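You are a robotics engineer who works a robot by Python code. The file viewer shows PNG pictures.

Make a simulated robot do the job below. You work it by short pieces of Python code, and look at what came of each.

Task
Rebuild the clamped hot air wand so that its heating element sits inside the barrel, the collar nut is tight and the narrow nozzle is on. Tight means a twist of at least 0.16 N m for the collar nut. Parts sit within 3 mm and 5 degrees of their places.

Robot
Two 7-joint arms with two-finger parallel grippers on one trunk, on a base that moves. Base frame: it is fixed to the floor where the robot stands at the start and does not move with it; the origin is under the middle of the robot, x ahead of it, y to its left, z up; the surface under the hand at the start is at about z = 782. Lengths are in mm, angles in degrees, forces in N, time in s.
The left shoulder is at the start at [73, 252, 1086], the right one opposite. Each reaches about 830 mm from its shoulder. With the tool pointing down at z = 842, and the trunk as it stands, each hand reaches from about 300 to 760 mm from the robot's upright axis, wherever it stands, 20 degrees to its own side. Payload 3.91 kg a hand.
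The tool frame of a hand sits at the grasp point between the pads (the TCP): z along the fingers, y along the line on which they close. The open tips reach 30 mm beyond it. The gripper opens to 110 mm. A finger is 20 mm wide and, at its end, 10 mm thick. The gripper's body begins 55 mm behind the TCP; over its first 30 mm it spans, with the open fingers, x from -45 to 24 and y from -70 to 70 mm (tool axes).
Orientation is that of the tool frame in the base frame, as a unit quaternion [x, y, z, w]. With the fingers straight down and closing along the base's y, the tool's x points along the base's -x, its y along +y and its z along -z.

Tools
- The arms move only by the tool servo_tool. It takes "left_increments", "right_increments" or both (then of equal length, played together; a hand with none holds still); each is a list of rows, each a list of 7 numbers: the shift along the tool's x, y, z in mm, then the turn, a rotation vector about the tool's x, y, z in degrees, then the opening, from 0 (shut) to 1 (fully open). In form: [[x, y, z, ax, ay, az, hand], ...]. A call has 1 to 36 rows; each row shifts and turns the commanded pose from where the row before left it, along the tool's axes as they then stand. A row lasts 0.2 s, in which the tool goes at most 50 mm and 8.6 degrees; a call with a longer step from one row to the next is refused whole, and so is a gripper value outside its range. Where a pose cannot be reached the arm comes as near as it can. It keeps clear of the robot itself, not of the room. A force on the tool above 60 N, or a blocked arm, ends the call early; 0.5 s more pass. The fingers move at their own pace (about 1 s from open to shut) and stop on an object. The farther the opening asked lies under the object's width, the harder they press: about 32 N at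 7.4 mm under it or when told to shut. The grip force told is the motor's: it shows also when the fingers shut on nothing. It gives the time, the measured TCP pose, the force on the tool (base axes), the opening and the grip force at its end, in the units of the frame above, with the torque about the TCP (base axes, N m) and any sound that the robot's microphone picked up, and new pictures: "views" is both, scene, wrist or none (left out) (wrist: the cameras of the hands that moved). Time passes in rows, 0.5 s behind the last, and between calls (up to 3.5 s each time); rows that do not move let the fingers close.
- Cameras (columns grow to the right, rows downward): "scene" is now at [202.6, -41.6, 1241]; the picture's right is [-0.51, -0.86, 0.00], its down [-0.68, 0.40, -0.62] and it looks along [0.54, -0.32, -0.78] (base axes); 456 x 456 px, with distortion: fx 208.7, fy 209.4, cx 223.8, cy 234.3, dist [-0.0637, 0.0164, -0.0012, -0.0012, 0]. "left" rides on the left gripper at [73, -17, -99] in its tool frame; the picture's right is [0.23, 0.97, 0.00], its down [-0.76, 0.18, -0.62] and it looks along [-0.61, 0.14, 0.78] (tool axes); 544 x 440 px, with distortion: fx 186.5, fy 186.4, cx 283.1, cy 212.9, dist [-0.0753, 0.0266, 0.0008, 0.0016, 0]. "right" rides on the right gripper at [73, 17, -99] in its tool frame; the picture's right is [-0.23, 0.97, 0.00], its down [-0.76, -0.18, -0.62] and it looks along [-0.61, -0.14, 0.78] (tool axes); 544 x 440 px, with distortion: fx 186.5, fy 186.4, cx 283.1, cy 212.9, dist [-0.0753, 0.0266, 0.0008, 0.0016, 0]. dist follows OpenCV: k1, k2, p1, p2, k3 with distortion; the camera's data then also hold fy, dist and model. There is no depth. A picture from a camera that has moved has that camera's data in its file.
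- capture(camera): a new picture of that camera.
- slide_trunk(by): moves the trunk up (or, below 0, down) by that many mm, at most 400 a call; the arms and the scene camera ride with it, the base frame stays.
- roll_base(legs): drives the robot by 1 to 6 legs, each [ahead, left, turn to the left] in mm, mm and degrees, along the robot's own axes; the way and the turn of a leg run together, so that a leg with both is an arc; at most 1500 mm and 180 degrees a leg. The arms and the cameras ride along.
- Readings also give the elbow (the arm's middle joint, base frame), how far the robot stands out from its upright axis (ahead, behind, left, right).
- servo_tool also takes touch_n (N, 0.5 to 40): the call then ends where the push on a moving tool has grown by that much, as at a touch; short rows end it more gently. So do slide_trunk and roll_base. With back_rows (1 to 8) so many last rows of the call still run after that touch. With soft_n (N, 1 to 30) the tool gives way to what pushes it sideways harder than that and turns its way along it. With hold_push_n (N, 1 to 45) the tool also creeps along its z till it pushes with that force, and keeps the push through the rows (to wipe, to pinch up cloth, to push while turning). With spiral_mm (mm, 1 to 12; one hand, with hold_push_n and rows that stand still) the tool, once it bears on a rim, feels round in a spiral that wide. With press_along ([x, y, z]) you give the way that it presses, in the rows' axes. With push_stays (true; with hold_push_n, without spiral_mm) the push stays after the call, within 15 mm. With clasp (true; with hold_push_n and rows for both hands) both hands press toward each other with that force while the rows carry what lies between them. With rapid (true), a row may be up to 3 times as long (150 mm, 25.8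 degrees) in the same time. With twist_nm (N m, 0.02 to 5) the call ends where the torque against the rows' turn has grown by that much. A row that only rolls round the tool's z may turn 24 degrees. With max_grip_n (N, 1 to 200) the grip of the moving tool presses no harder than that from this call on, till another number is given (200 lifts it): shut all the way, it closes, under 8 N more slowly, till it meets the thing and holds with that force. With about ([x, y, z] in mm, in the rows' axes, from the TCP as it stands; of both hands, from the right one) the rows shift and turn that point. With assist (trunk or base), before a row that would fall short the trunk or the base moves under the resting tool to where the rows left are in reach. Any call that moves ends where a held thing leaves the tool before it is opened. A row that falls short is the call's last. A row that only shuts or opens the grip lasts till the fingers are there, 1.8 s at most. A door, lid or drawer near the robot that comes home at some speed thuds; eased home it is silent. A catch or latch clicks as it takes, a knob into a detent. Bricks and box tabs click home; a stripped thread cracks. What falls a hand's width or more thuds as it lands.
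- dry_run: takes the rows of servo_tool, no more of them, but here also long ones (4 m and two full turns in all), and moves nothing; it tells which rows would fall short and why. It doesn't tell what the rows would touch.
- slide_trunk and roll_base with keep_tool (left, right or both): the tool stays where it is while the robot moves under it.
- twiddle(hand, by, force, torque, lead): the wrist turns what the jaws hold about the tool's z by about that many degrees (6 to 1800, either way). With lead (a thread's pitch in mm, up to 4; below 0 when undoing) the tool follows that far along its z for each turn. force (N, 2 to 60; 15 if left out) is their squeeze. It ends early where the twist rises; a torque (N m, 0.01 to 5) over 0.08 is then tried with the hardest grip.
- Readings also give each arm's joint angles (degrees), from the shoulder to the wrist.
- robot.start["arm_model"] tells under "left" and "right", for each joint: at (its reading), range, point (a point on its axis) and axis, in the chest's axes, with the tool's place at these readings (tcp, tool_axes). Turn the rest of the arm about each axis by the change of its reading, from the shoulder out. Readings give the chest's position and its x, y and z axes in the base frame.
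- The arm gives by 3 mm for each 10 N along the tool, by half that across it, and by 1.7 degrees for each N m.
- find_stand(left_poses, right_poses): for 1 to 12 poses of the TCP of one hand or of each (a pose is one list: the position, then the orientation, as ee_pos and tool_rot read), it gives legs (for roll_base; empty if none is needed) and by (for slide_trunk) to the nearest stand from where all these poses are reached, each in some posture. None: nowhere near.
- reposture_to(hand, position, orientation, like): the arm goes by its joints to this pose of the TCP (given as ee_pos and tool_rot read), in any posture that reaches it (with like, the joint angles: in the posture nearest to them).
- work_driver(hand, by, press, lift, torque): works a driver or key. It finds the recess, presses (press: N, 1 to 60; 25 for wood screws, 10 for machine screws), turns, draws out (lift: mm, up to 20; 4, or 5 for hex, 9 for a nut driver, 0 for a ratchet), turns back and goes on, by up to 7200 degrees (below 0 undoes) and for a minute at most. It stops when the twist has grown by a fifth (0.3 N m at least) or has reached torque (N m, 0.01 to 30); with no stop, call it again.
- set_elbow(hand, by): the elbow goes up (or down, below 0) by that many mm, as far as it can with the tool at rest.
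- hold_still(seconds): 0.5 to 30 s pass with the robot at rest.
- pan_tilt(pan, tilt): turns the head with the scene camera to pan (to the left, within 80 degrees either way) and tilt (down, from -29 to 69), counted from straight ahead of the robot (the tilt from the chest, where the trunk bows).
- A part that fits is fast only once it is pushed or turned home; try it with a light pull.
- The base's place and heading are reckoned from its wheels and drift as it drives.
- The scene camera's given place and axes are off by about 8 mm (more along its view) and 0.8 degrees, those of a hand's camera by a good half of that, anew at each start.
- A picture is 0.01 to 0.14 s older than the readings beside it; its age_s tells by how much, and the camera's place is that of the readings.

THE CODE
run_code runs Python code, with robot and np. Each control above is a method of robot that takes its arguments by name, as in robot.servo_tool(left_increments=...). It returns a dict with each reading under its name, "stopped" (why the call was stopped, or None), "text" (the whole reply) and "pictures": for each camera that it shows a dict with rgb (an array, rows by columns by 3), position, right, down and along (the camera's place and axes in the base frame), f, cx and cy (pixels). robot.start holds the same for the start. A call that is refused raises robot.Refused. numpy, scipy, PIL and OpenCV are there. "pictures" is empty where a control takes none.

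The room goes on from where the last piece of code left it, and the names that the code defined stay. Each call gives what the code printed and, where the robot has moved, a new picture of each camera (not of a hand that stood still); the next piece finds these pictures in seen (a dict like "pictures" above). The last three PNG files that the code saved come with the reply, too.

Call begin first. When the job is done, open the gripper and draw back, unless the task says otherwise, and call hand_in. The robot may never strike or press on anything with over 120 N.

Request:
begin()

```text
The code runs in /workdir/runs/start0.
clock: 0.0
left_ee_pos: [476.1, 41.1, 1189.8]
left_tool_rot: [-0.001, 1.0, 0.0, -0.001]
left_contact_force: [1.0, -0.5, -0.1]
left_wrist_torque: [0.04, -0.03, -0.01]
left_opening: 110.2
left_gripper_force: 0.1
left_joint angles: [150.7, 13.0, -80.4, 76.1, -63.8, 111.3, -109.3]
left_elbow: [355.7, 298.7, 1256.3]
right_ee_pos: [354.4, -361.1, 1164.6]
right_tool_rot: [0.0, 1.0, 0.0, 0.0]
right_contact_force: [-0.2, 0.0, 1.1]
right_wrist_torque: [0.02, -0.02, 0.01]
right_opening: 109.9
right_gripper_force: 0.1
right_joint angles: [27.1, 121.3, 35.5, 113.1, -48.3, 101.8, -141.3]
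right_elbow: [110.4, -527.6, 1273.5]
trunk travel left (down, up): [-350.0, 164.0]
robot x, y, heading: [1.6, 0.6, 0.2]
stands out: [523.0, 306.0, 369.0, 608.0]
chest position: [56.0, 0.2, 1096.8]
chest axes: [[0.8595, 0.0, -0.5112], [0.0, 1.0, 0.0], [0.5112, 0.0, 0.8595]]
head pan, tilt: [-30.5, 51.6]
at 0 s; pictures: scene, right, left
```

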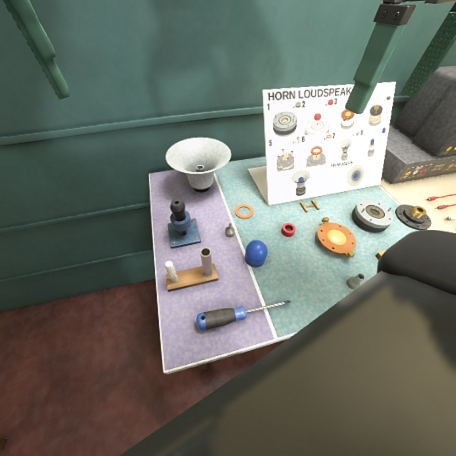

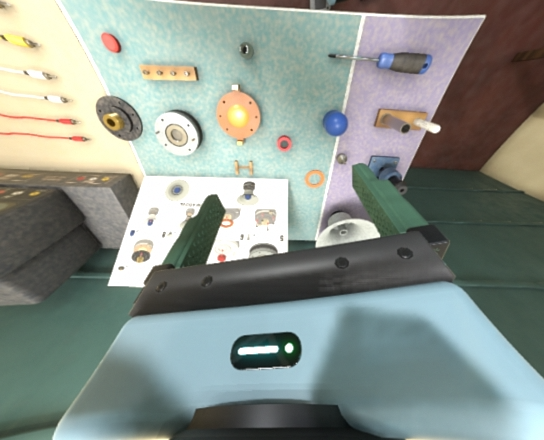

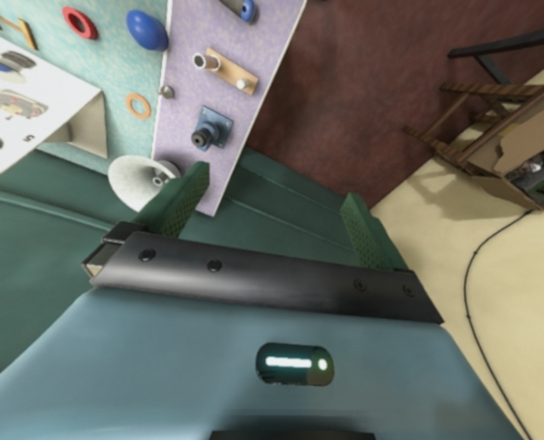

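```python
from PIL import Image
import cv2
print(robot.start.keys())
for k,p in robot.start['pictures'].items():
    print(k,{a:b for a,b in p.items() if a!='rgb'})
def save(p,name,box=None,s=3):
    im=Image.fromarray(p['rgb'])
    if box: im=im.crop(box)
    im=im.resize((int(im.width*s),int(im.height*s)),Image.LANCZOS); im.save(name)
P=robot.start['pictures']
save(P['scene'],'a.png',(140,120,320,350),5)
save(P['right'],'b.png',(290,30,470,260),5)
save(P['left'],'c.png',(100,0,300,220),5)
print(robot.start['arm_model'])
```

```text
dict_keys(['stopped', 'text', 'clock', 'left_ee_pos', 'left_tool_rot', 'left_contact_force', 'left_wrist_torque', 'left_opening', 'left_gripper_force', 'left_joint angles', 'left_elbow', 'right_ee_pos', 'right_tool_rot', 'right_contact_force', 'right_wrist_torque', 'right_opening', 'right_gripper_force', 'right_joint angles', 'right_elbow', 'trunk travel left (down, up)', 'robot x, y, heading', 'stands out', 'chest position', 'chest axes', 'head pan, tilt', 'pictures', 'arm_model'])
scene {'position': array([ 202.6,  -41.6, 1241. ]), 'right': array([-0.5069, -0.862 ,  0.    ]), 'down': array([-0.6754,  0.3972, -0.6214]), 'along': array([ 0.5357, -0.315 , -0.7835]), 'f': 208.7, 'cx': 223.8, 'cy': 234.3, 'fy': 209.4, 'dist': array([-0.0637,  0.0164, -0.0012, -0.0012,  0.    ]), 'model': 'radial', 'age_s': 0.016}
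right {'position': array([ 281.3, -342.4, 1263. ]), 'right': array([0.2252, 0.9743, 0.0014]), 'down': array([ 0.7626, -0.1772,  0.6222]), 'along': array([ 0.6065, -0.1391, -0.7828]), 'f': 186.5, 'cx': 283.1, 'cy': 212.9, 'fy': 186.4, 'dist': array([-0.0753,  0.0266,  0.0008,  0.0016,  0.    ]), 'model': 'radial', 'age_s': 0.042}
left {'position': array([ 402.2,   23.5, 1289.5]), 'right': array([-2.296e-01,  9.733e-01, -8.000e-04]), 'down': array([0.7602, 0.1798, 0.6243]), 'along': array([ 0.6078,  0.1428, -0.7812]), 'f': 186.5, 'cx': 283.1, 'cy': 212.9, 'fy': 186.4, 'dist': array([-0.0753,  0.0266,  0.0008,  0.0016,  0.    ]), 'model': 'radial', 'age_s': 0.035}
{'left': {'at': [150.74, 12.98, -80.44, 76.09, -63.79, 111.32, -109.26], 'range': [[-66.0, 170.0], [-23.0, 147.0], [-147.0, 147.0], [2.0, 144.0], [-164.0, 164.0], [-115.0, 115.0], [-172.0, 172.0]], 'point': [[20.0, 182.0, 0.0], [20.0, 252.0, 0.0], [67.6, 274.4, 84.9], [177.4, 297.9, 291.1], [199.3, 225.0, 360.2], [215.8, 41.4, 458.5], [244.0, 41.4, 411.3]], 'axis': [[0.0, -1.0, 0.0], [-0.8724, 0.0, 0.4888], [-0.4763, -0.2246, -0.8501], [0.8785, -0.1619, -0.4495], [-0.0789, 0.8787, -0.4707], [0.8107, 0.3313, 0.4826], [-0.5117, 0.0006, 0.8592]], 'slides': [False, False, False, False, False, False, False], 'tcp': [313.0, 41.3, 295.3], 'tool_axes': [[-0.8592, -0.0015, -0.5117], [-0.001, 1.0, -0.0013], [0.5117, -0.0006, -0.8592]]}, 'right': {'at': [27.11, 121.28, 35.47, 113.09, -48.34, 101.79, -141.32], 'range': [[-66.0, 170.0], [-23.0, 147.0], [-147.0, 147.0], [2.0, 144.0], [-164.0, 164.0], [-115.0, 115.0], [-172.0, 172.0]], 'point': [[20.0, -182.0, 0.0], [20.0, -252.0, 0.0], [-3.6, -337.3, 46.1], [-43.8, -527.4, 178.2], [9.8, -487.2, 256.2], [125.1, -359.3, 374.5], [153.2, -359.3, 327.2]], 'axis': [[0.0, -1.0, 0.0],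 [-0.8901, 0.0, -0.4557], [-0.2366, -0.8546, 0.4622], [-0.8337, 0.4229, 0.3552], [0.5518, 0.6123, 0.5662], [-0.5377, 0.7802, -0.3196], [0.5112, 0.0003, -0.8594]], 'slides': [False, False, False, False, False, False, False], 'tcp': [222.2, -359.3, 211.2], 'tool_axes': [[-0.8594, -0.0008, -0.5112], [-0.0008, 1.0, -0.0002], [0.5112, 0.0003, -0.8594]]}}
at 0 s; pictures: a.png, b.png, c.png
```

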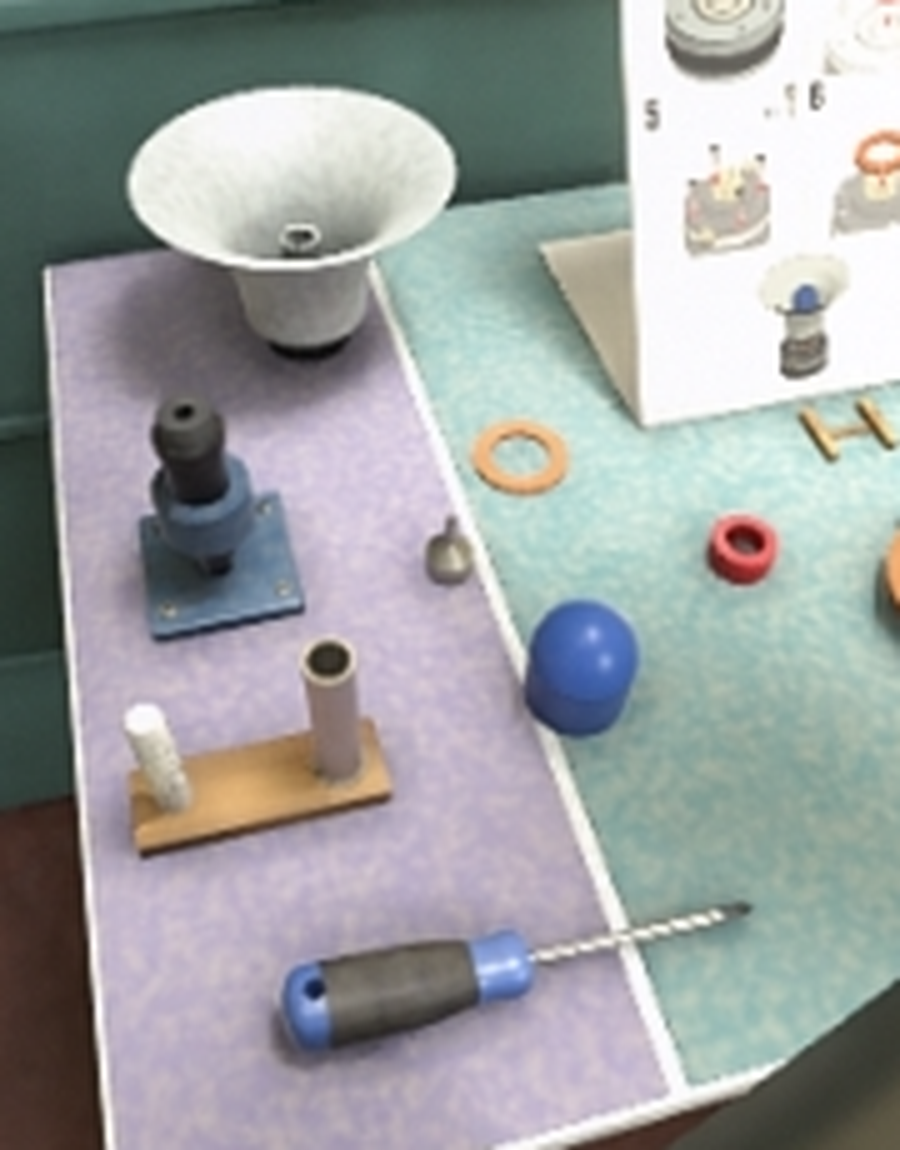

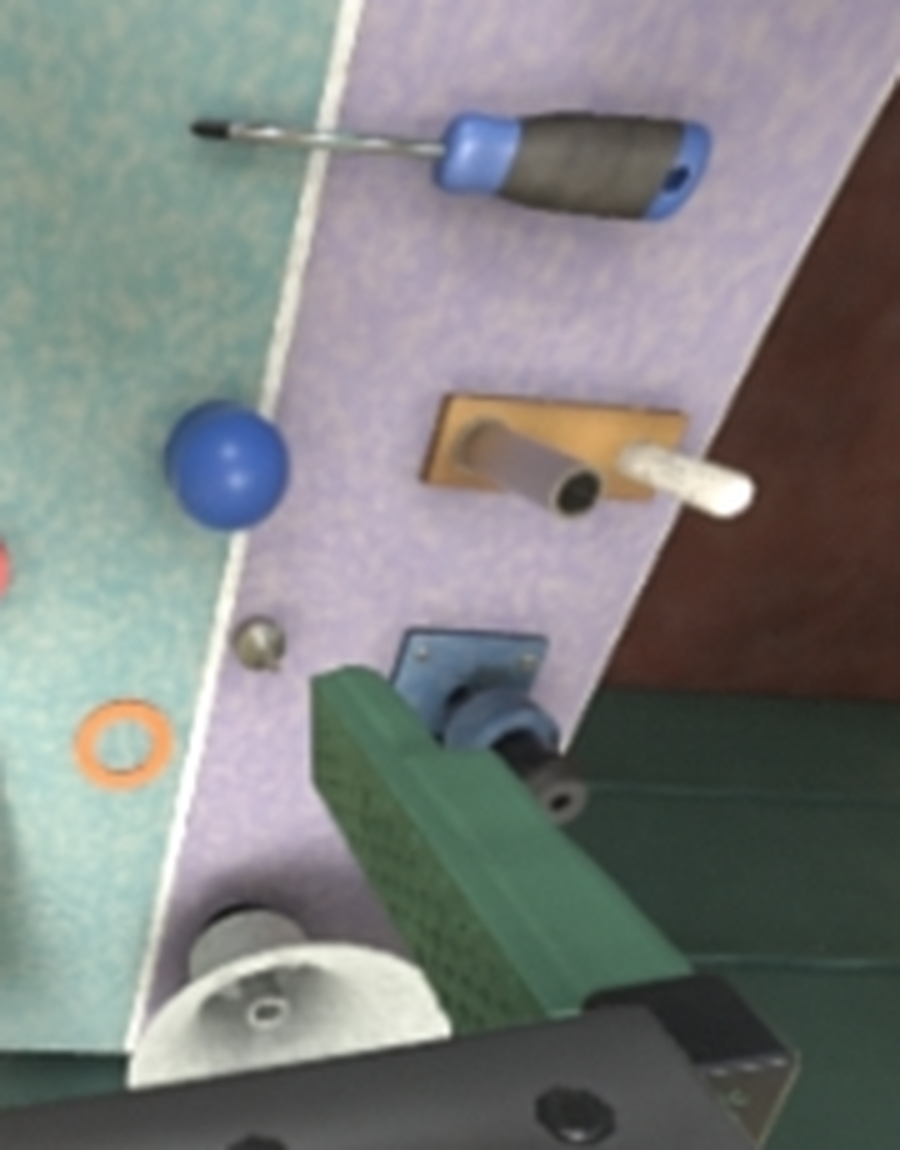

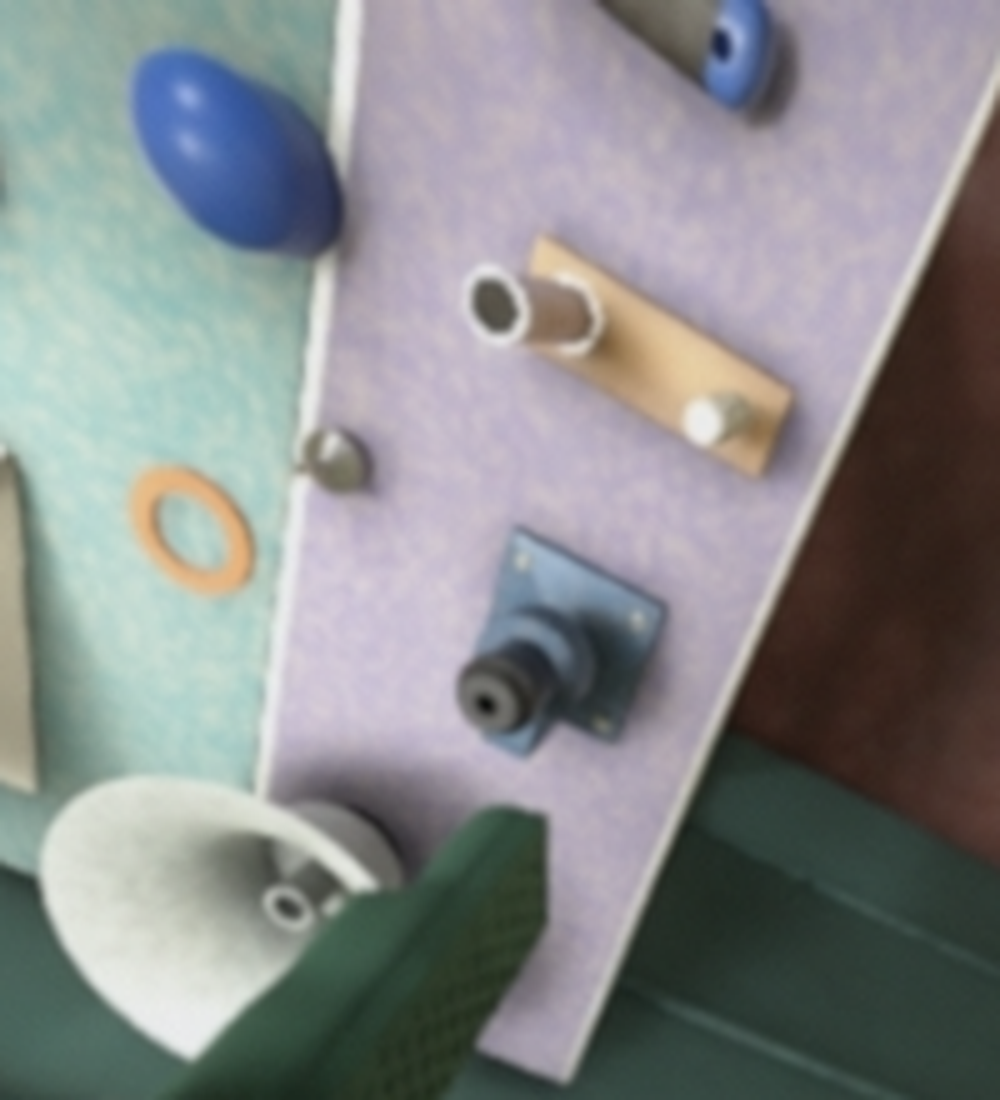

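```python
from scipy.spatial.transform import Rotation as R
def ray(p,u,v):
    K=np.array([[p['f'],0,p['cx']],[0,p.get('fy',p['f']),p['cy']],[0,0,1]])
    x=cv2.undistortPointsIter(np.array([[[u,v]]],float),K,np.array(p['dist']),None,None,(3,100,1e-9))[0,0]
    d=x[0]*np.array(p['right'])+x[1]*np.array(p['down'])+np.array(p['along'])
    return np.array(p['position']),d/np.linalg.norm(d)
def onz(p,u,v,z):
    o,d=ray(p,u,v); return o+d*(z-o[2])/d[2]
def tri(*obs):
    A=np.zeros((3,3));b=np.zeros(3);rs=[]
    for p,u,v in obs:
        o,d=ray(p,u,v);M=np.eye(3)-np.outer(d,d);A+=M;b+=M@o;rs.append((o,M))
    X=np.linalg.solve(A,b)
    return X.round(1),[round(float(np.linalg.norm(M@(X-o))),1) for o,M in rs]
def proj(p,X):
    X=np.atleast_2d(X).astype(float)-p['position']
    C=np.stack([X@p['right'],X@p['down'],X@p['along']],1)
    K=np.array([[p['f'],0,p['cx']],[0,p.get('fy',p['f']),p['cy']],[0,0,1]])
    return cv2.projectPoints(C,np.zeros(3),np.zeros(3),K,np.array(p['dist']))[0][:,0]
S,Rr,L=P['scene'],P['right'],P['left']
f=lambda p,o,u,v:(p,o[0]+u/5-.5,o[1]+v/5-.5)
a=lambda u,v:f(S,(140,120),u,v); b=lambda u,v:f(Rr,(290,30),u,v); c=lambda u,v:f(L,(100,0),u,v)
print('handle top',tri(a(183,411),b(560,802),c(486,704)))
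print('barrel top',tri(a(329,660),b(577,491),c(494,304)))
print('elem top',tri(a(146,718),b(733,497),c(705,422)))
print('nozzle',tri(a(449,560),b(259,642),c(338,460)))
print('orange ring',tri(a(521,457),b(124,746),c(192,530)))
print('red',tri((S,288.5,227.5),(Rr,284.5,143.5),(L,80,22)))
print('nozzle2',tri((S,355,282),(Rr,247,49)))
print('horn',tri(a(298,236),b(266,1012),c(288,906)))
save(S,'a.png',(260,70,456,320),5)
save(Rr,'b.png',(80,10,320,200),5)
```

```text
handle top (array([ 556.6, -125.5,  909.9]), [7.7, 5.5, 4.2])
barrel top (array([ 422.8, -127.5,  883.7]), [4.2, 2.3, 3.5])
elem top (array([444.1, -53.8, 869.2]), [4.4, 2.7, 3.5])
nozzle (array([ 500.7, -234. ,  796.7]), [5.9, 3.1, 4.9])
orange ring (array([ 546.7, -311.1,  795.2]), [6.9, 2.8, 6.2])
red (array([ 424.6, -370.5,  808.2]), [7.9, 1.1, 8.8])
nozzle2 (array([ 229. , -401.6,  810.3]), [4.1, 4.1])
horn (array([ 704.8, -252.8,  869.5]), [10.9, 6.8, 6.6])
at 0 s; pictures: a.png, b.png
```

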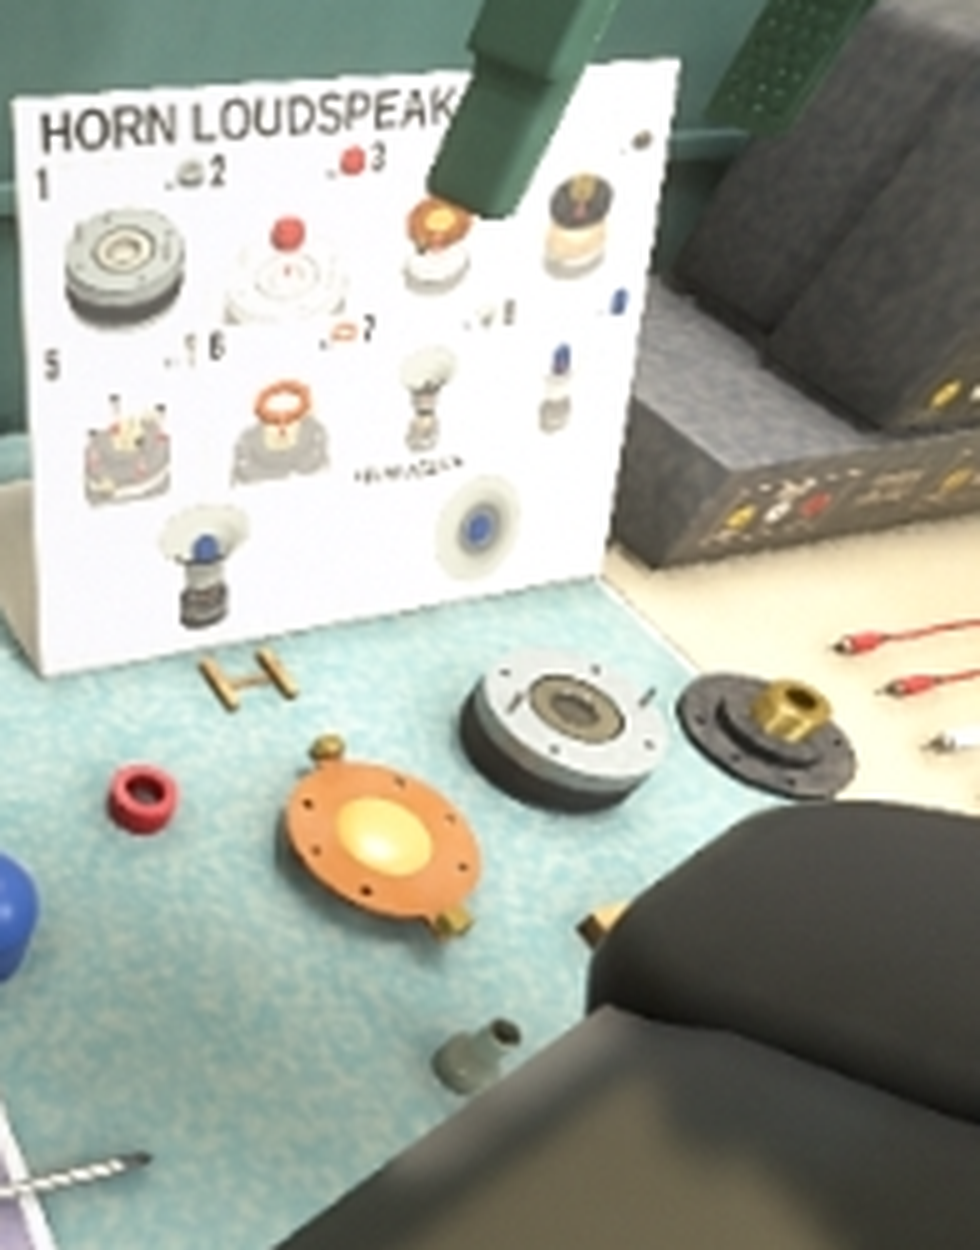

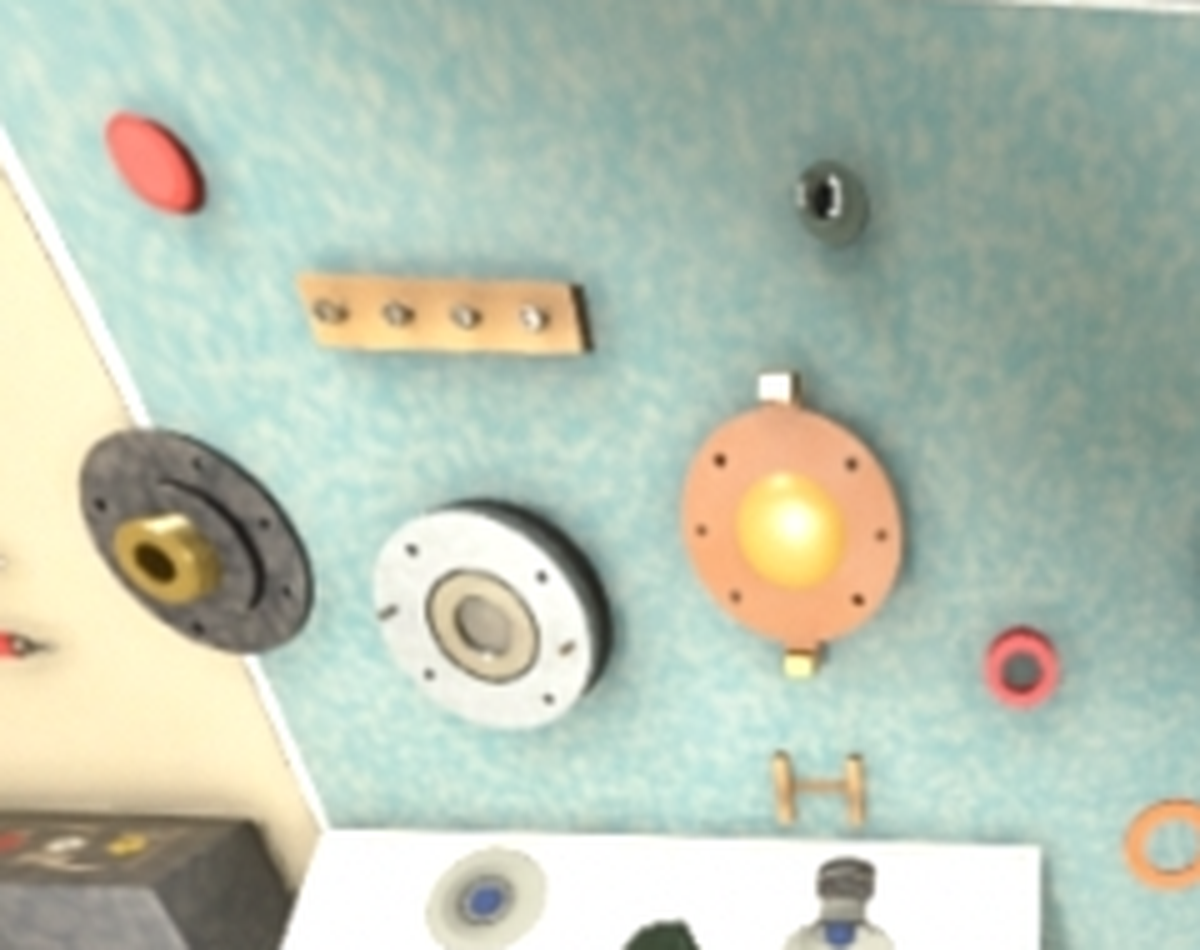

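```python
import pickle
ST={k:v for k,v in robot.start.items() if k!='pictures'}
LOG=[]
def upd(r):
    for k,v in r.items():
        if k not in('pictures',): ST[k]=v
    return r
def pose(h): return np.array(ST[h+'_ee_pos'],float),R.from_quat(ST[h+'_tool_rot'])
DOWN=R.from_quat([0,1,0,0])
def ori(yaw=0,pitch=0,roll=0): # base-frame turns applied on the down pose
    return R.from_euler('z',yaw,degrees=True)*R.from_euler('y',pitch,degrees=True)*R.from_euler('x',roll,degrees=True)*DOWN
OP={'left':1.0,'right':1.0}
def rows_to(p0,r0,p1,r1,op,step=30,astep=6,nmin=1):
    rv=(r0.inv()*r1).as_rotvec()
    n=max(nmin,int(np.ceil(np.linalg.norm(p1-p0)/step)),int(np.ceil(np.degrees(np.linalg.norm(rv))/astep)))
    rows=[];rc=r0
    for i in range(n):
        rows.append(list(rc.inv().apply((p1-p0)/n))+list(np.degrees(rv/n))+[op])
        rc=rc*R.from_rotvec(rv/n)
    return [[float(x) for x in r] for r in rows]
def show(r,h):
    p,q=pose(h)
    e=(q*DOWN.inv()).as_euler('xyz',degrees=True)
    print(h,'t',r.get('clock'),'pos',p,'rpy',e.round(2),'F',r[h+'_contact_force'],'T',r[h+'_wrist_torque'],'op',r[h+'_opening'],'gf',r[h+'_gripper_force'],'J',r[h+'_joint angles'],'STOP:',r['stopped'])
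def go(h,p=None,q=None,op=None,step=30,astep=6,still=1,quiet=False,**kw):
    p0,r0=pose(h)
    p1=p0 if p is None else np.array(p,float); r1=r0 if q is None else q
    if op is not None: OP[h]=op
    rows=rows_to(p0,r0,p1,r1,OP[h],step,astep)+[[0,0,0,0,0,0,OP[h]]]*still
    while rows:
        r=upd(robot.servo_tool(**{h+'_increments':rows[:36]},**kw)); rows=rows[36:]
        if r['stopped']: break
    if not quiet or r['stopped']: show(r,h)
    return r
def dry(h,p,q,step=30):
    p0,r0=pose(h)
    r=robot.dry_run(**{h+'_increments':rows_to(p0,r0,np.array(p,float),q,OP[h],50,8)})
    print(r['text']); return r
def cap(cam):
    r=robot.capture(camera=cam)
    p=r['pictures'][cam]
    if cam!='scene':
        p['tcp']=pose(cam)
    LOG.append((cam,p))
    return p
dry('left',[450,200,1150],ori())
dry('right',[430,-230,1030],ori())
r=go('left',[450,200,1150],ori())
print(r['text'])
r=go('right',[430,-230,1030],ori())
r=robot.capture(camera='right'); print(r.keys(), r['text'])
```

```text
every row is in reach
every row is in reach
left t 1.9 pos [ 451.9  199.2 1149.1] rpy [0.   0.   0.11] F [-0.2, 1.1, 0.1] T [0.02, -0.01, 0.04] op 110.2 gf 0.1 J [149.5, 40.9, -83.3, 99.9, -62.8, 110.2, -114.6] STOP: None
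clock: 1.9
left_ee_pos: [451.9, 199.2, 1149.1]
left_tool_rot: [-0.001, 1.0, 0.0, 0.0]
left_contact_force: [-0.2, 1.1, 0.1]
left_wrist_torque: [0.02, -0.01, 0.04]
left_opening: 110.2
left_gripper_force: 0.1
left_joint angles: [149.5, 40.9, -83.3, 99.9, -62.8, 110.2, -114.6]
left_elbow: [310.1, 444.8, 1221.4]
right_ee_pos: [354.5, -361.5, 1164.4]
right_tool_rot: [0.0, 1.0, 0.0, 0.0]
right_contact_force: [0.0, -0.3, 1.2]
right_wrist_torque: [-0.01, -0.04, -0.01]
right_opening: 109.9
right_gripper_force: 0.0
right_joint angles: [27.1, 121.2, 35.4, 113.1, -48.4, 101.7, -141.3]
right_elbow: [109.2, -529.9, 1272.1]
left joints allow a turn about the tool's z of: [60.0, -290.0]
trunk travel left (down, up): [-350.0, 164.0]
robot x, y, heading: [1.6, 0.5, 0.2]
stands out: [501.0, 306.0, 516.0, 608.0]
chest position: [56.0, -0.2, 1097.2]
chest axes: [[0.8597, 0.0001, -0.5107], [0.0, 1.0, 0.0003], [0.5107, -0.0003, 0.8597]]
head pan, tilt: [-30.5, 51.6]
right t 3.8 pos [ 430.  -226.5 1029.2] rpy [0. 0. 0.] F [0.1, -0.4, 1.0] T [0.01, 0.01, -0.01] op 109.9 gf 0.0 J [-3.3, 138.4, 45.6, 117.9, -55.1, 73.2, -125.2] STOP: None
dict_keys(['stopped', 'text', 'taken', 'pictures']) taken
at 4 s; pictures: scene, right, left
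```

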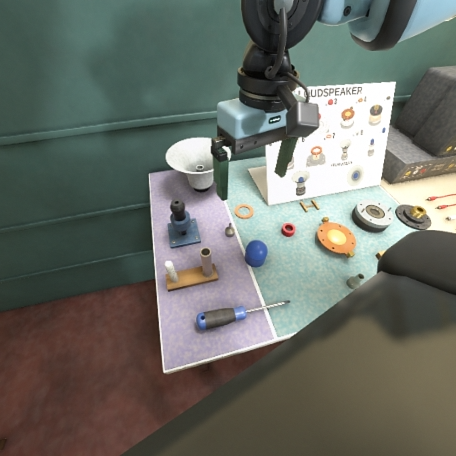

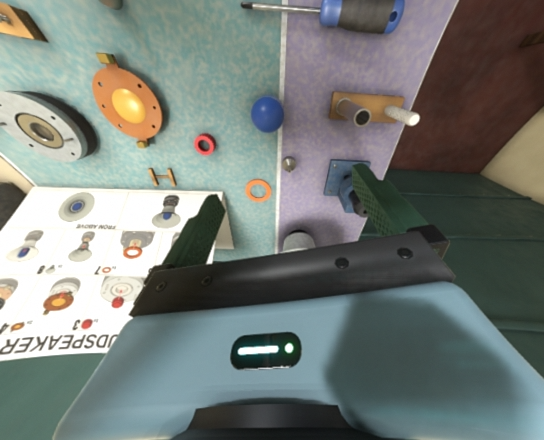

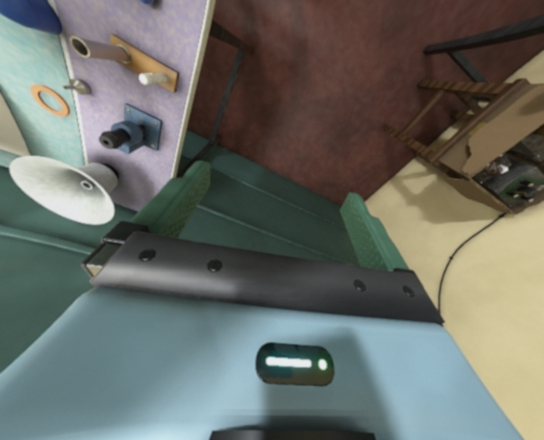

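```python
CAL=[]
def shot(h='right'):
    upd(robot.hold_still(seconds=0.5))
    p=cap(h); return p
for pos,o in [([430,-230,1030],(0,0,0)),([440,-150,1010],(0,0,0)),([500,-120,1010],(0,0,0)),([450,-100,1000],(30,0,0)),([470,-160,1000],(30,15,0)),([440,-230,990],(60,0,0)),([440,-300,980],(20,10,10)),([440,-200,990],(-20,10,0))]:
    go('right',pos,ori(*o)); 
    p=shot(); CAL.append(p); print('   ',pose('right')[0])
def sheet(ps,name,cols=2,s=1.0):
    ims=[p['rgb'] if isinstance(p,dict) else p for p in ps]
    h=max(i.shape[0] for i in ims);w=max(i.shape[1] for i in ims)
    rows=(len(ims)+cols-1)//cols
    A=np.zeros((rows*h,cols*w,3),np.uint8)
    for k,i in enumerate(ims): A[k//cols*h:k//cols*h+i.shape[0],k%cols*w:k%cols*w+i.shape[1]]=i
    Image.fromarray(A).resize((int(cols*w*s),int(rows*h*s)),Image.LANCZOS).save(name)
sheet([p['rgb'][:280] for p in CAL],'a.png',2,1.5)
```

```text
right t 4.5 pos [ 431.  -231.4 1030.6] rpy [0. 0. 0.] F [-0.4, 0.6, 0.3] T [-0.05, 0.02, 0.02] op 109.9 gf 0.0 J [-3.1, 137.7, 45.3, 117.8, -55.3, 73.6, -125.8] STOP: None
    [ 431.  -231.4 1030.7]
right t 6.1 pos [ 440.5 -149.7 1009.4] rpy [0. 0. 0.] F [0.5, -0.6, 0.6] T [-0.03, -0.01, 0.01] op 109.9 gf 0.0 J [-21.0, 144.6, 64.7, 114.5, -62.3, 77.3, -111.0] STOP: None
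    [ 440.7 -149.6 1009.1]
right t 7.7 pos [ 482.4 -129.6 1011.1] rpy [0. 0. 0.] F [0.1, -0.4, -0.3] T [0.01, -0.02, 0.03] op 109.9 gf 0.1 J [-46.3, 146.7, 93.3, 104.0, -76.8, 97.3, -108.1] STOP: None
    [ 482.8 -129.9 1011.1]
right t 9.0 pos [ 476.1 -126.2 1008. ] rpy [ 0.45 -0.25  5.84] F [0.2, 0.4, 0.7] T [0.01, 0.03, 0.02] op 109.9 gf 0.1 J [-42.3, 146.5, 88.2, 105.8, -74.4, 92.9, -113.3] STOP: None
    [ 475.9 -126.2 1008.3]
right t 10.6 pos [ 474.1 -144.6 1003.6] rpy [-0.63  7.29 17.37] F [1.0, 0.6, -0.3] T [0.0, 0.0, -0.01] op 109.9 gf 0.1 J [-42.6, 146.8, 88.0, 101.5, -69.7, 99.3, -128.3] STOP: None
    [ 473.5 -144.4 1004.5]
right t 13.4 pos [ 440.  -229.   991.1] rpy [ 4.000e-02 -1.600e-01  5.975e+01] F [-0.1, -0.3, -0.7] T [0.02, 0.01, -0.02] op 109.9 gf 0.0 J [-50.9, 127.7, 97.9, 118.5, -78.5, 100.0, -172.3] STOP: None
    [ 440.2 -229.1  991.2]
right t 16.1 pos [ 439.1 -301.4  978.4] rpy [10.   10.16 20.16] F [0.5, 0.7, 0.9] T [0.0, 0.05, 0.01] op 109.9 gf 0.1 J [-41.6, 119.1, 83.0, 108.9, -65.8, 99.0, -149.6] STOP: None
    [ 439.  -301.1  978.5]
right t 18.5 pos [ 438.8 -199.7  990.6] rpy [ -0.14  10.11 -19.9 ] F [0.6, -0.2, -1.1] T [0.0, 0.0, 0.0] op 109.9 gf 0.0 J [-36.5, 133.6, 78.6, 111.5, -63.8, 90.5, -96.6] STOP: None
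    [ 439.  -199.6  990.6]
at 19 s; pictures: scene, right, a.png
```

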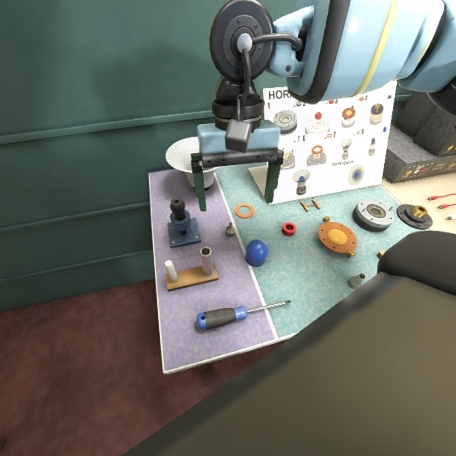

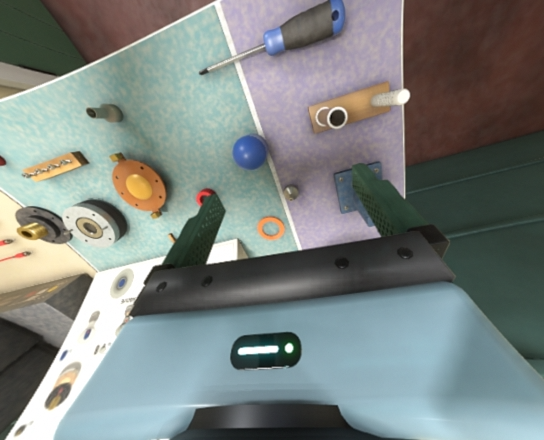

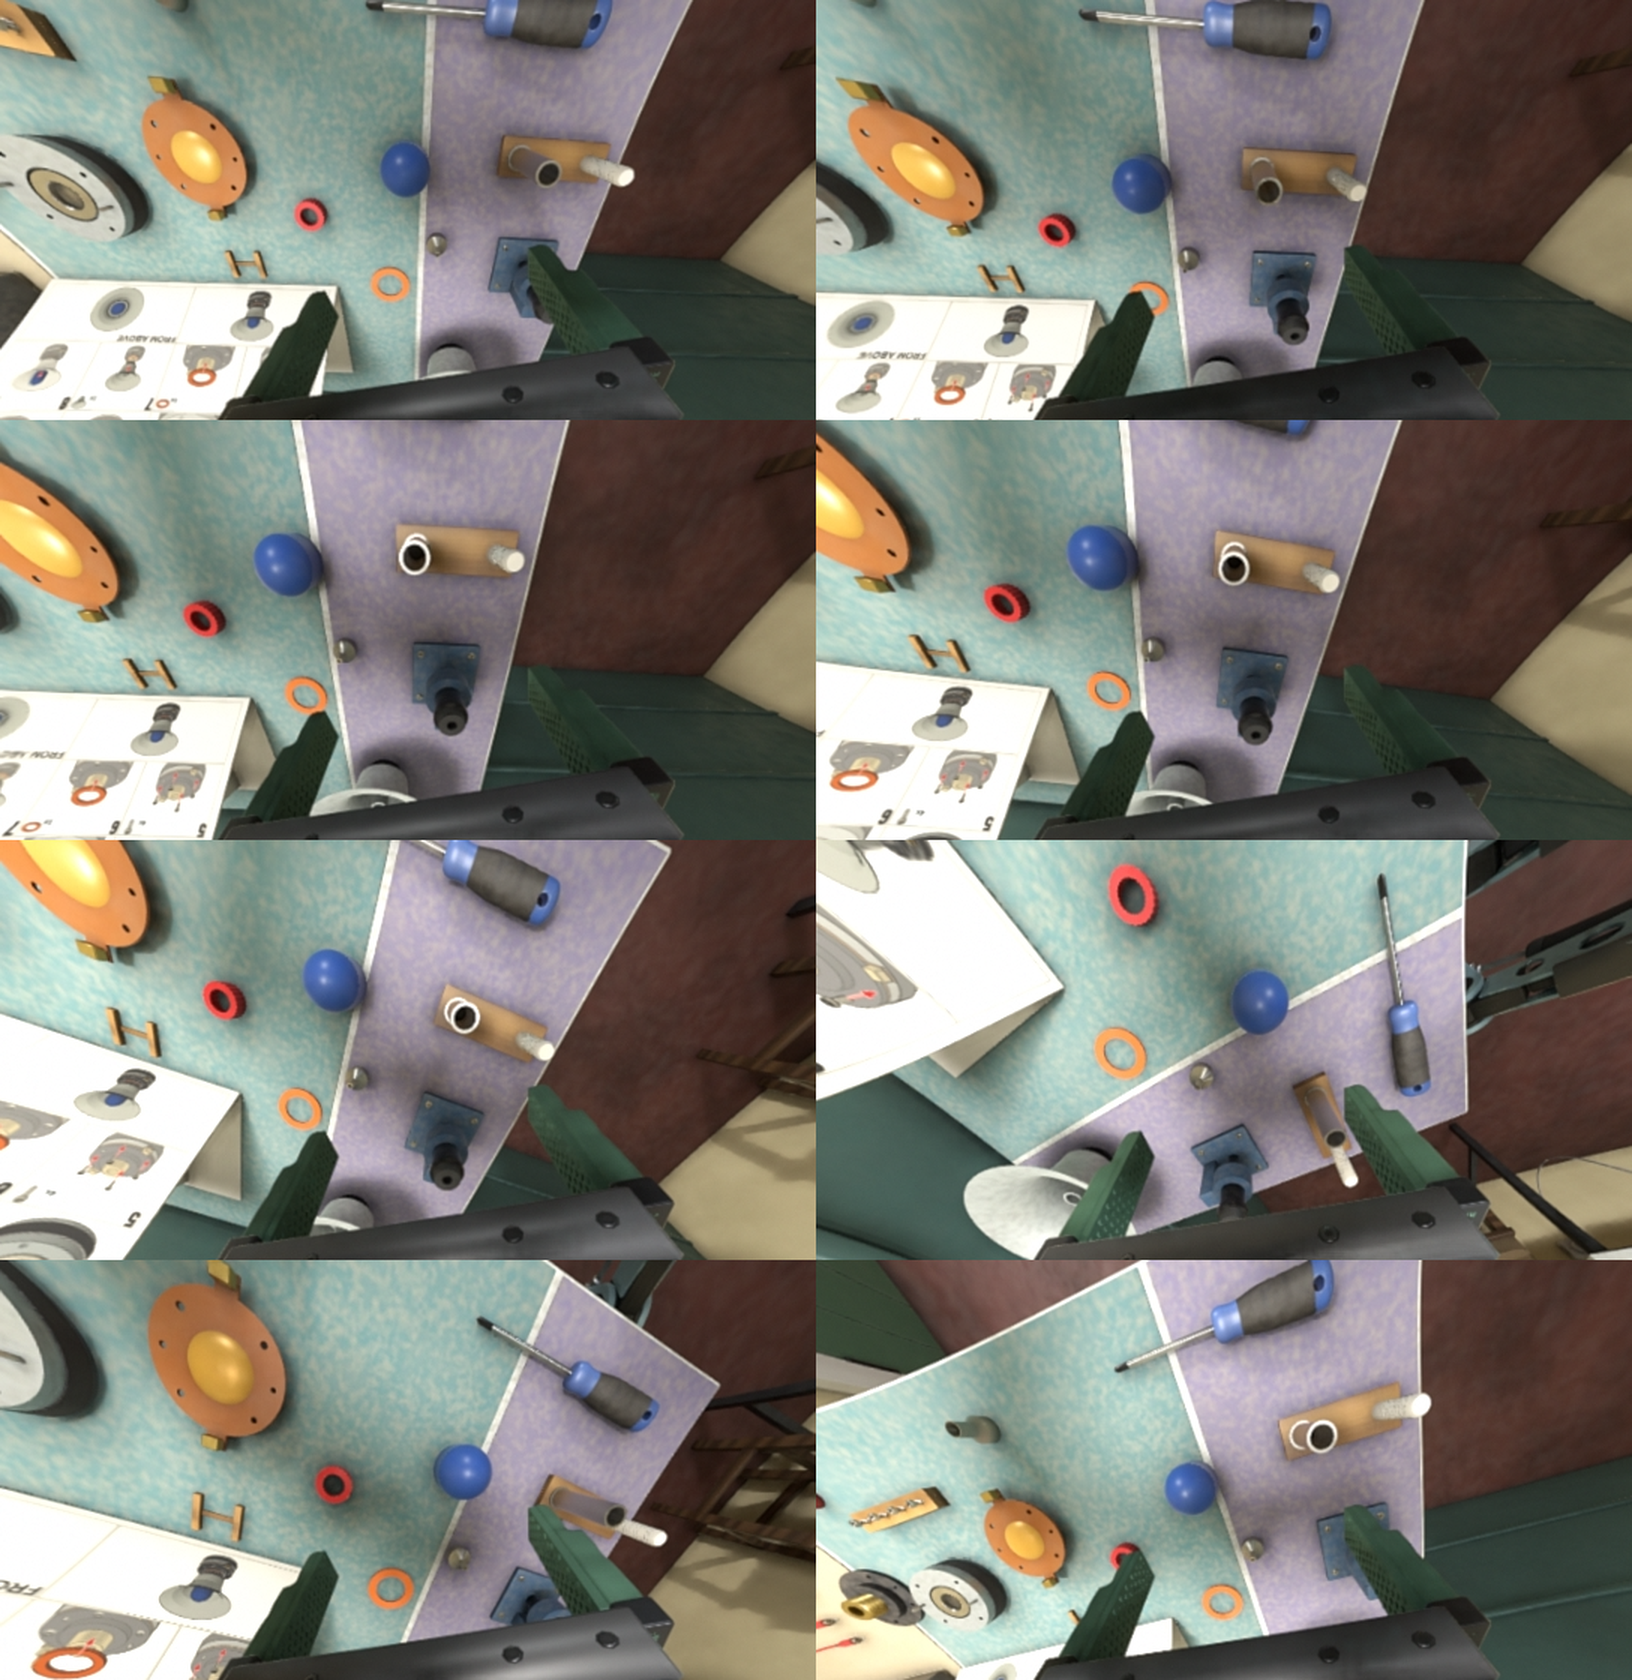

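```python
go('right',[420,-260,1030],ori())
r=upd(robot.pan_tilt(pan=70,tilt=45)); p1=r['pictures']['scene']
r=upd(robot.pan_tilt(pan=10,tilt=45)); p2=r['pictures']['scene']
sheet([p1,p2],'a.png',2,1.5)
r=upd(robot.slide_trunk(by=140)); print(r['text'])
```

```text
right t 20.3 pos [ 421.4 -259.6 1029.8] rpy [-0.23 -0.11  0.34] F [-0.2, -0.1, -0.3] T [0.03, 0.02, -0.05] op 109.9 gf 0.2 J [-32.8, 122.4, 82.8, 120.2, -70.2, 96.2, -117.5] STOP: None
clock: 26.5
left_ee_pos: [451.4, 199.7, 1288.3]
left_tool_rot: [-0.001, 1.0, -0.001, 0.0]
left_contact_force: [0.3, 0.2, -0.1]
left_wrist_torque: [-0.02, 0.01, 0.01]
left_opening: 110.2
left_gripper_force: 0.1
left_joint angles: [123.0, 36.2, -76.0, 90.6, -72.2, 114.7, -119.6]
left_elbow: [290.9, 424.0, 1343.1]
right_ee_pos: [421.8, -260.1, 1167.2]
right_tool_rot: [-0.001, 1.0, 0.0, 0.0]
right_contact_force: [0.1, 0.2, 0.4]
right_wrist_torque: [0.01, 0.01, -0.04]
right_opening: 109.9
right_gripper_force: 0.0
right_joint angles: [-25.2, 137.0, 43.8, 110.3, -58.0, 74.3, -132.4]
right_elbow: [200.1, -463.2, 1425.9]
trunk travel left (down, up): [-490.0, 24.0]
robot x, y, heading: [1.7, 0.6, 0.2]
stands out: [502.0, 280.0, 500.0, 544.0]
chest position: [5.3, -0.9, 1241.3]
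chest axes: [[0.9741, 0.0, -0.2263], [0.0, 1.0, 0.0002], [0.2263, -0.0002, 0.9741]]
head pan, tilt: [9.9, 45.0]
at 27 s; pictures: scene, right, left, a.png
```

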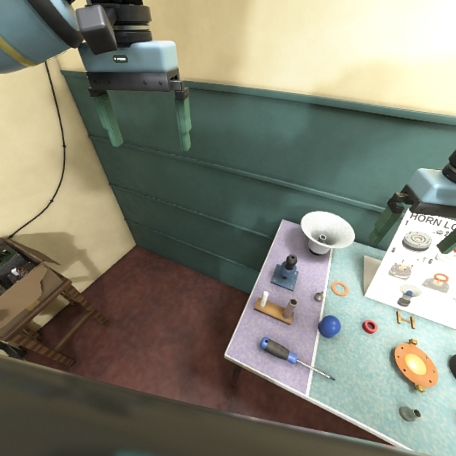

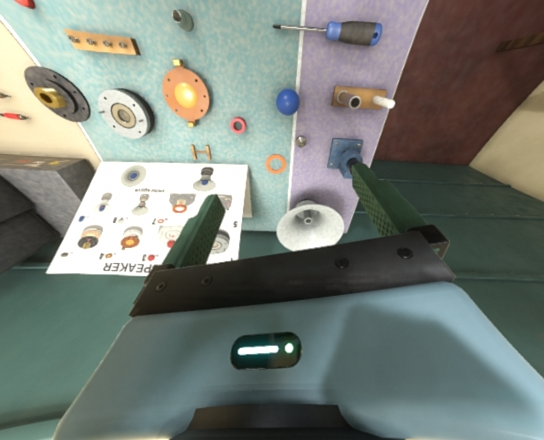

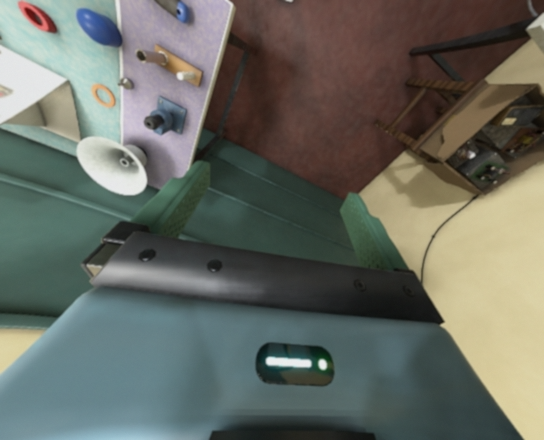

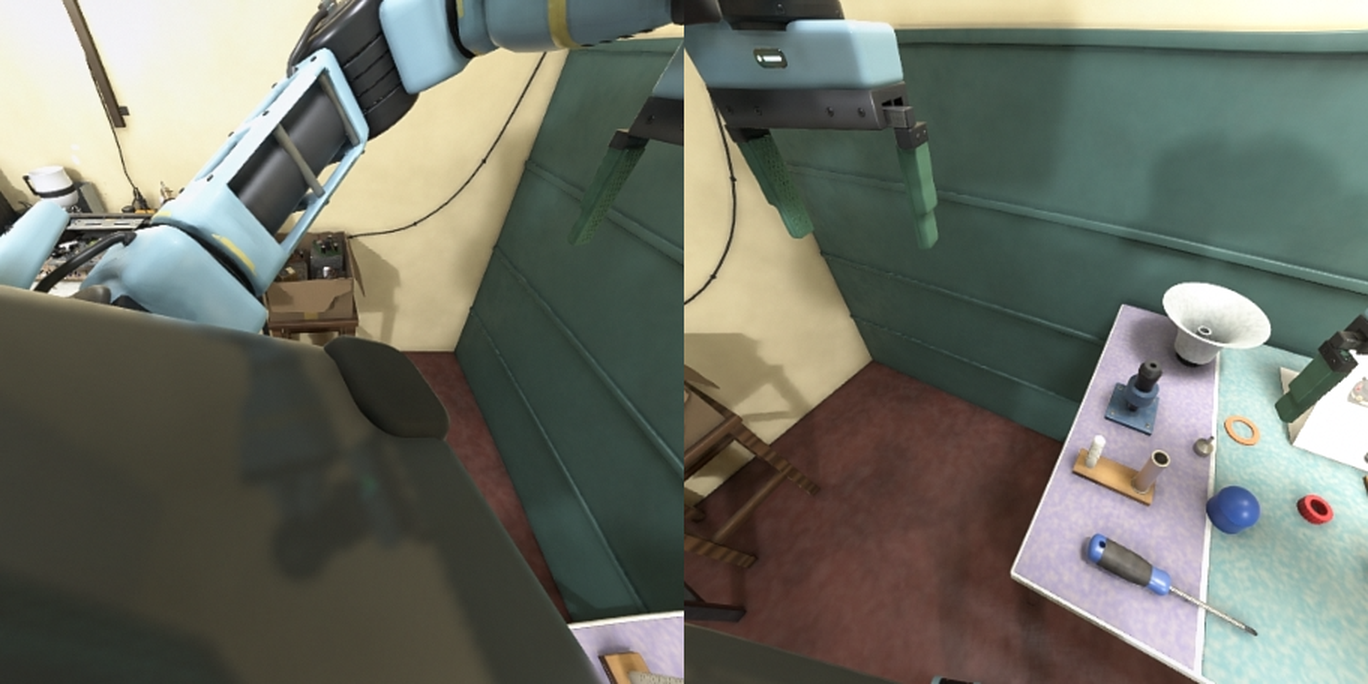

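```python
for p in [[556,-125,1100],[556,-125,920],[444,-54,850],[444,-54,1050],[423,-127,870],[424,-370,815],[500,-234,815]]:
    for yaw in (0,-30):
        print(p,yaw,end=' '); dry('right',p,ori(yaw))
print(robot.find_stand(right_poses=[[556,-125,1100,0,1,0,0],[556,-125,920,0,1,0,0],[444,-54,850,0,1,0,0],[444,-54,1050,0,1,0,0],[424,-370,815,0,1,0,0]])['text'])
```

```text
[556, -125, 1100] 0 right hand would fall short: row 4, 5 (row 4: joint 1, 2 at its end (1 is at the shoulder); short by 30.0 mm and 0.0 degrees; another posture of the arm reaches the last pose; with assist the robot looks for a place from which the rows are in reach)
[556, -125, 1100] -30 right hand would fall short: row 4, 5 (row 4: joint 1, 2 at its end (1 is at the shoulder); short by 30.0 mm and 5.0 degrees; another posture of the arm reaches the last pose; with assist the robot looks for a place from which the rows are in reach)
[556, -125, 920] 0 right hand would fall short: row 5, 6, 7 (row 5: joint 1, 2 at its end (1 is at the shoulder); short by 32.0 mm and 0.0 degrees; another posture of the arm reaches the last pose; with assist the robot looks for a place from which the rows are in reach)
[556, -125, 920] -30 right hand would fall short: row 5, 6, 7 (row 5: joint 1, 2 at its end (1 is at the shoulder); short by 31.0 mm and 3.0 degrees; another posture of the arm reaches the last pose; with assist the robot looks for a place from which the rows are in reach)
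[444, -54, 850] 0 right hand would fall short: row 5, 6, 7, 8 (row 5: joint 1, 2 at its end (1 is at the shoulder); short by 24.0 mm and 0.0 degrees; another posture of the arm reaches the last pose; with assist the robot looks for a place from which the rows are in reach)
[444, -54, 850] -30 right hand would fall short: row 5, 6, 7, 8 (row 5: joint 1, 2 at its end (1 is at the shoulder); short by 24.0 mm and 2.0 degrees; another posture of the arm reaches the last pose; with assist the robot looks for a place from which the rows are in reach)
[444, -54, 1050] 0 right hand would fall short: row 4, 5 (row 4: joint 1, 2 at its end (1 is at the shoulder); short by 36.0 mm and 0.0 degrees; another posture of the arm reaches the last pose; with assist the robot looks for a place from which the rows are in reach)
[444, -54, 1050] -30 right hand would fall short: row 4, 5 (row 4: joint 1, 2 at its end (1 is at the shoulder); short by 36.0 mm and 4.0 degrees; another posture of the arm reaches the last pose; with assist the robot looks for a place from which the rows are in reach)
[423, -127, 870] 0 right hand would fall short: row 6, 7 (row 6: joint 1, 2 at its end (1 is at the shoulder); short by 33.0 mm and 0.0 degrees; another posture of the arm reaches the last pose; with assist the robot looks for a place from which the rows are in reach)
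[423, -127, 870] -30 right hand would fall short: row 6, 7 (row 6: joint 1, 2 at its end (1 is at the shoulder); short by 33.0 mm and 3.0 degrees; another posture of the arm reaches the last pose; with assist the robot looks for a place from which the rows are in reach)
[424, -370, 815] 0 every row is in reach
[424, -370, 815] -30 every row is in reach
[500, -234, 815] 0 right hand would fall short: row 7, 8 (row 7: joint 1, 2 at its end (1 is at the shoulder); short by 31.0 mm and 0.0 degrees; another posture of the arm reaches the last pose; with assist the robot looks for a place from which the rows are in reach)
[500, -234, 815] -30 right hand would fall short: row 7, 8 (row 7: joint 1, 2 at its end (1 is at the shoulder); short by 31.0 mm and 2.0 degrees; another posture of the arm reaches the last pose; with assist the robot looks for a place from which the rows are in reach)
legs: [[0.0, 0.0, 15.0]]
by: 0.0
at 27 s; pictures: scene
```

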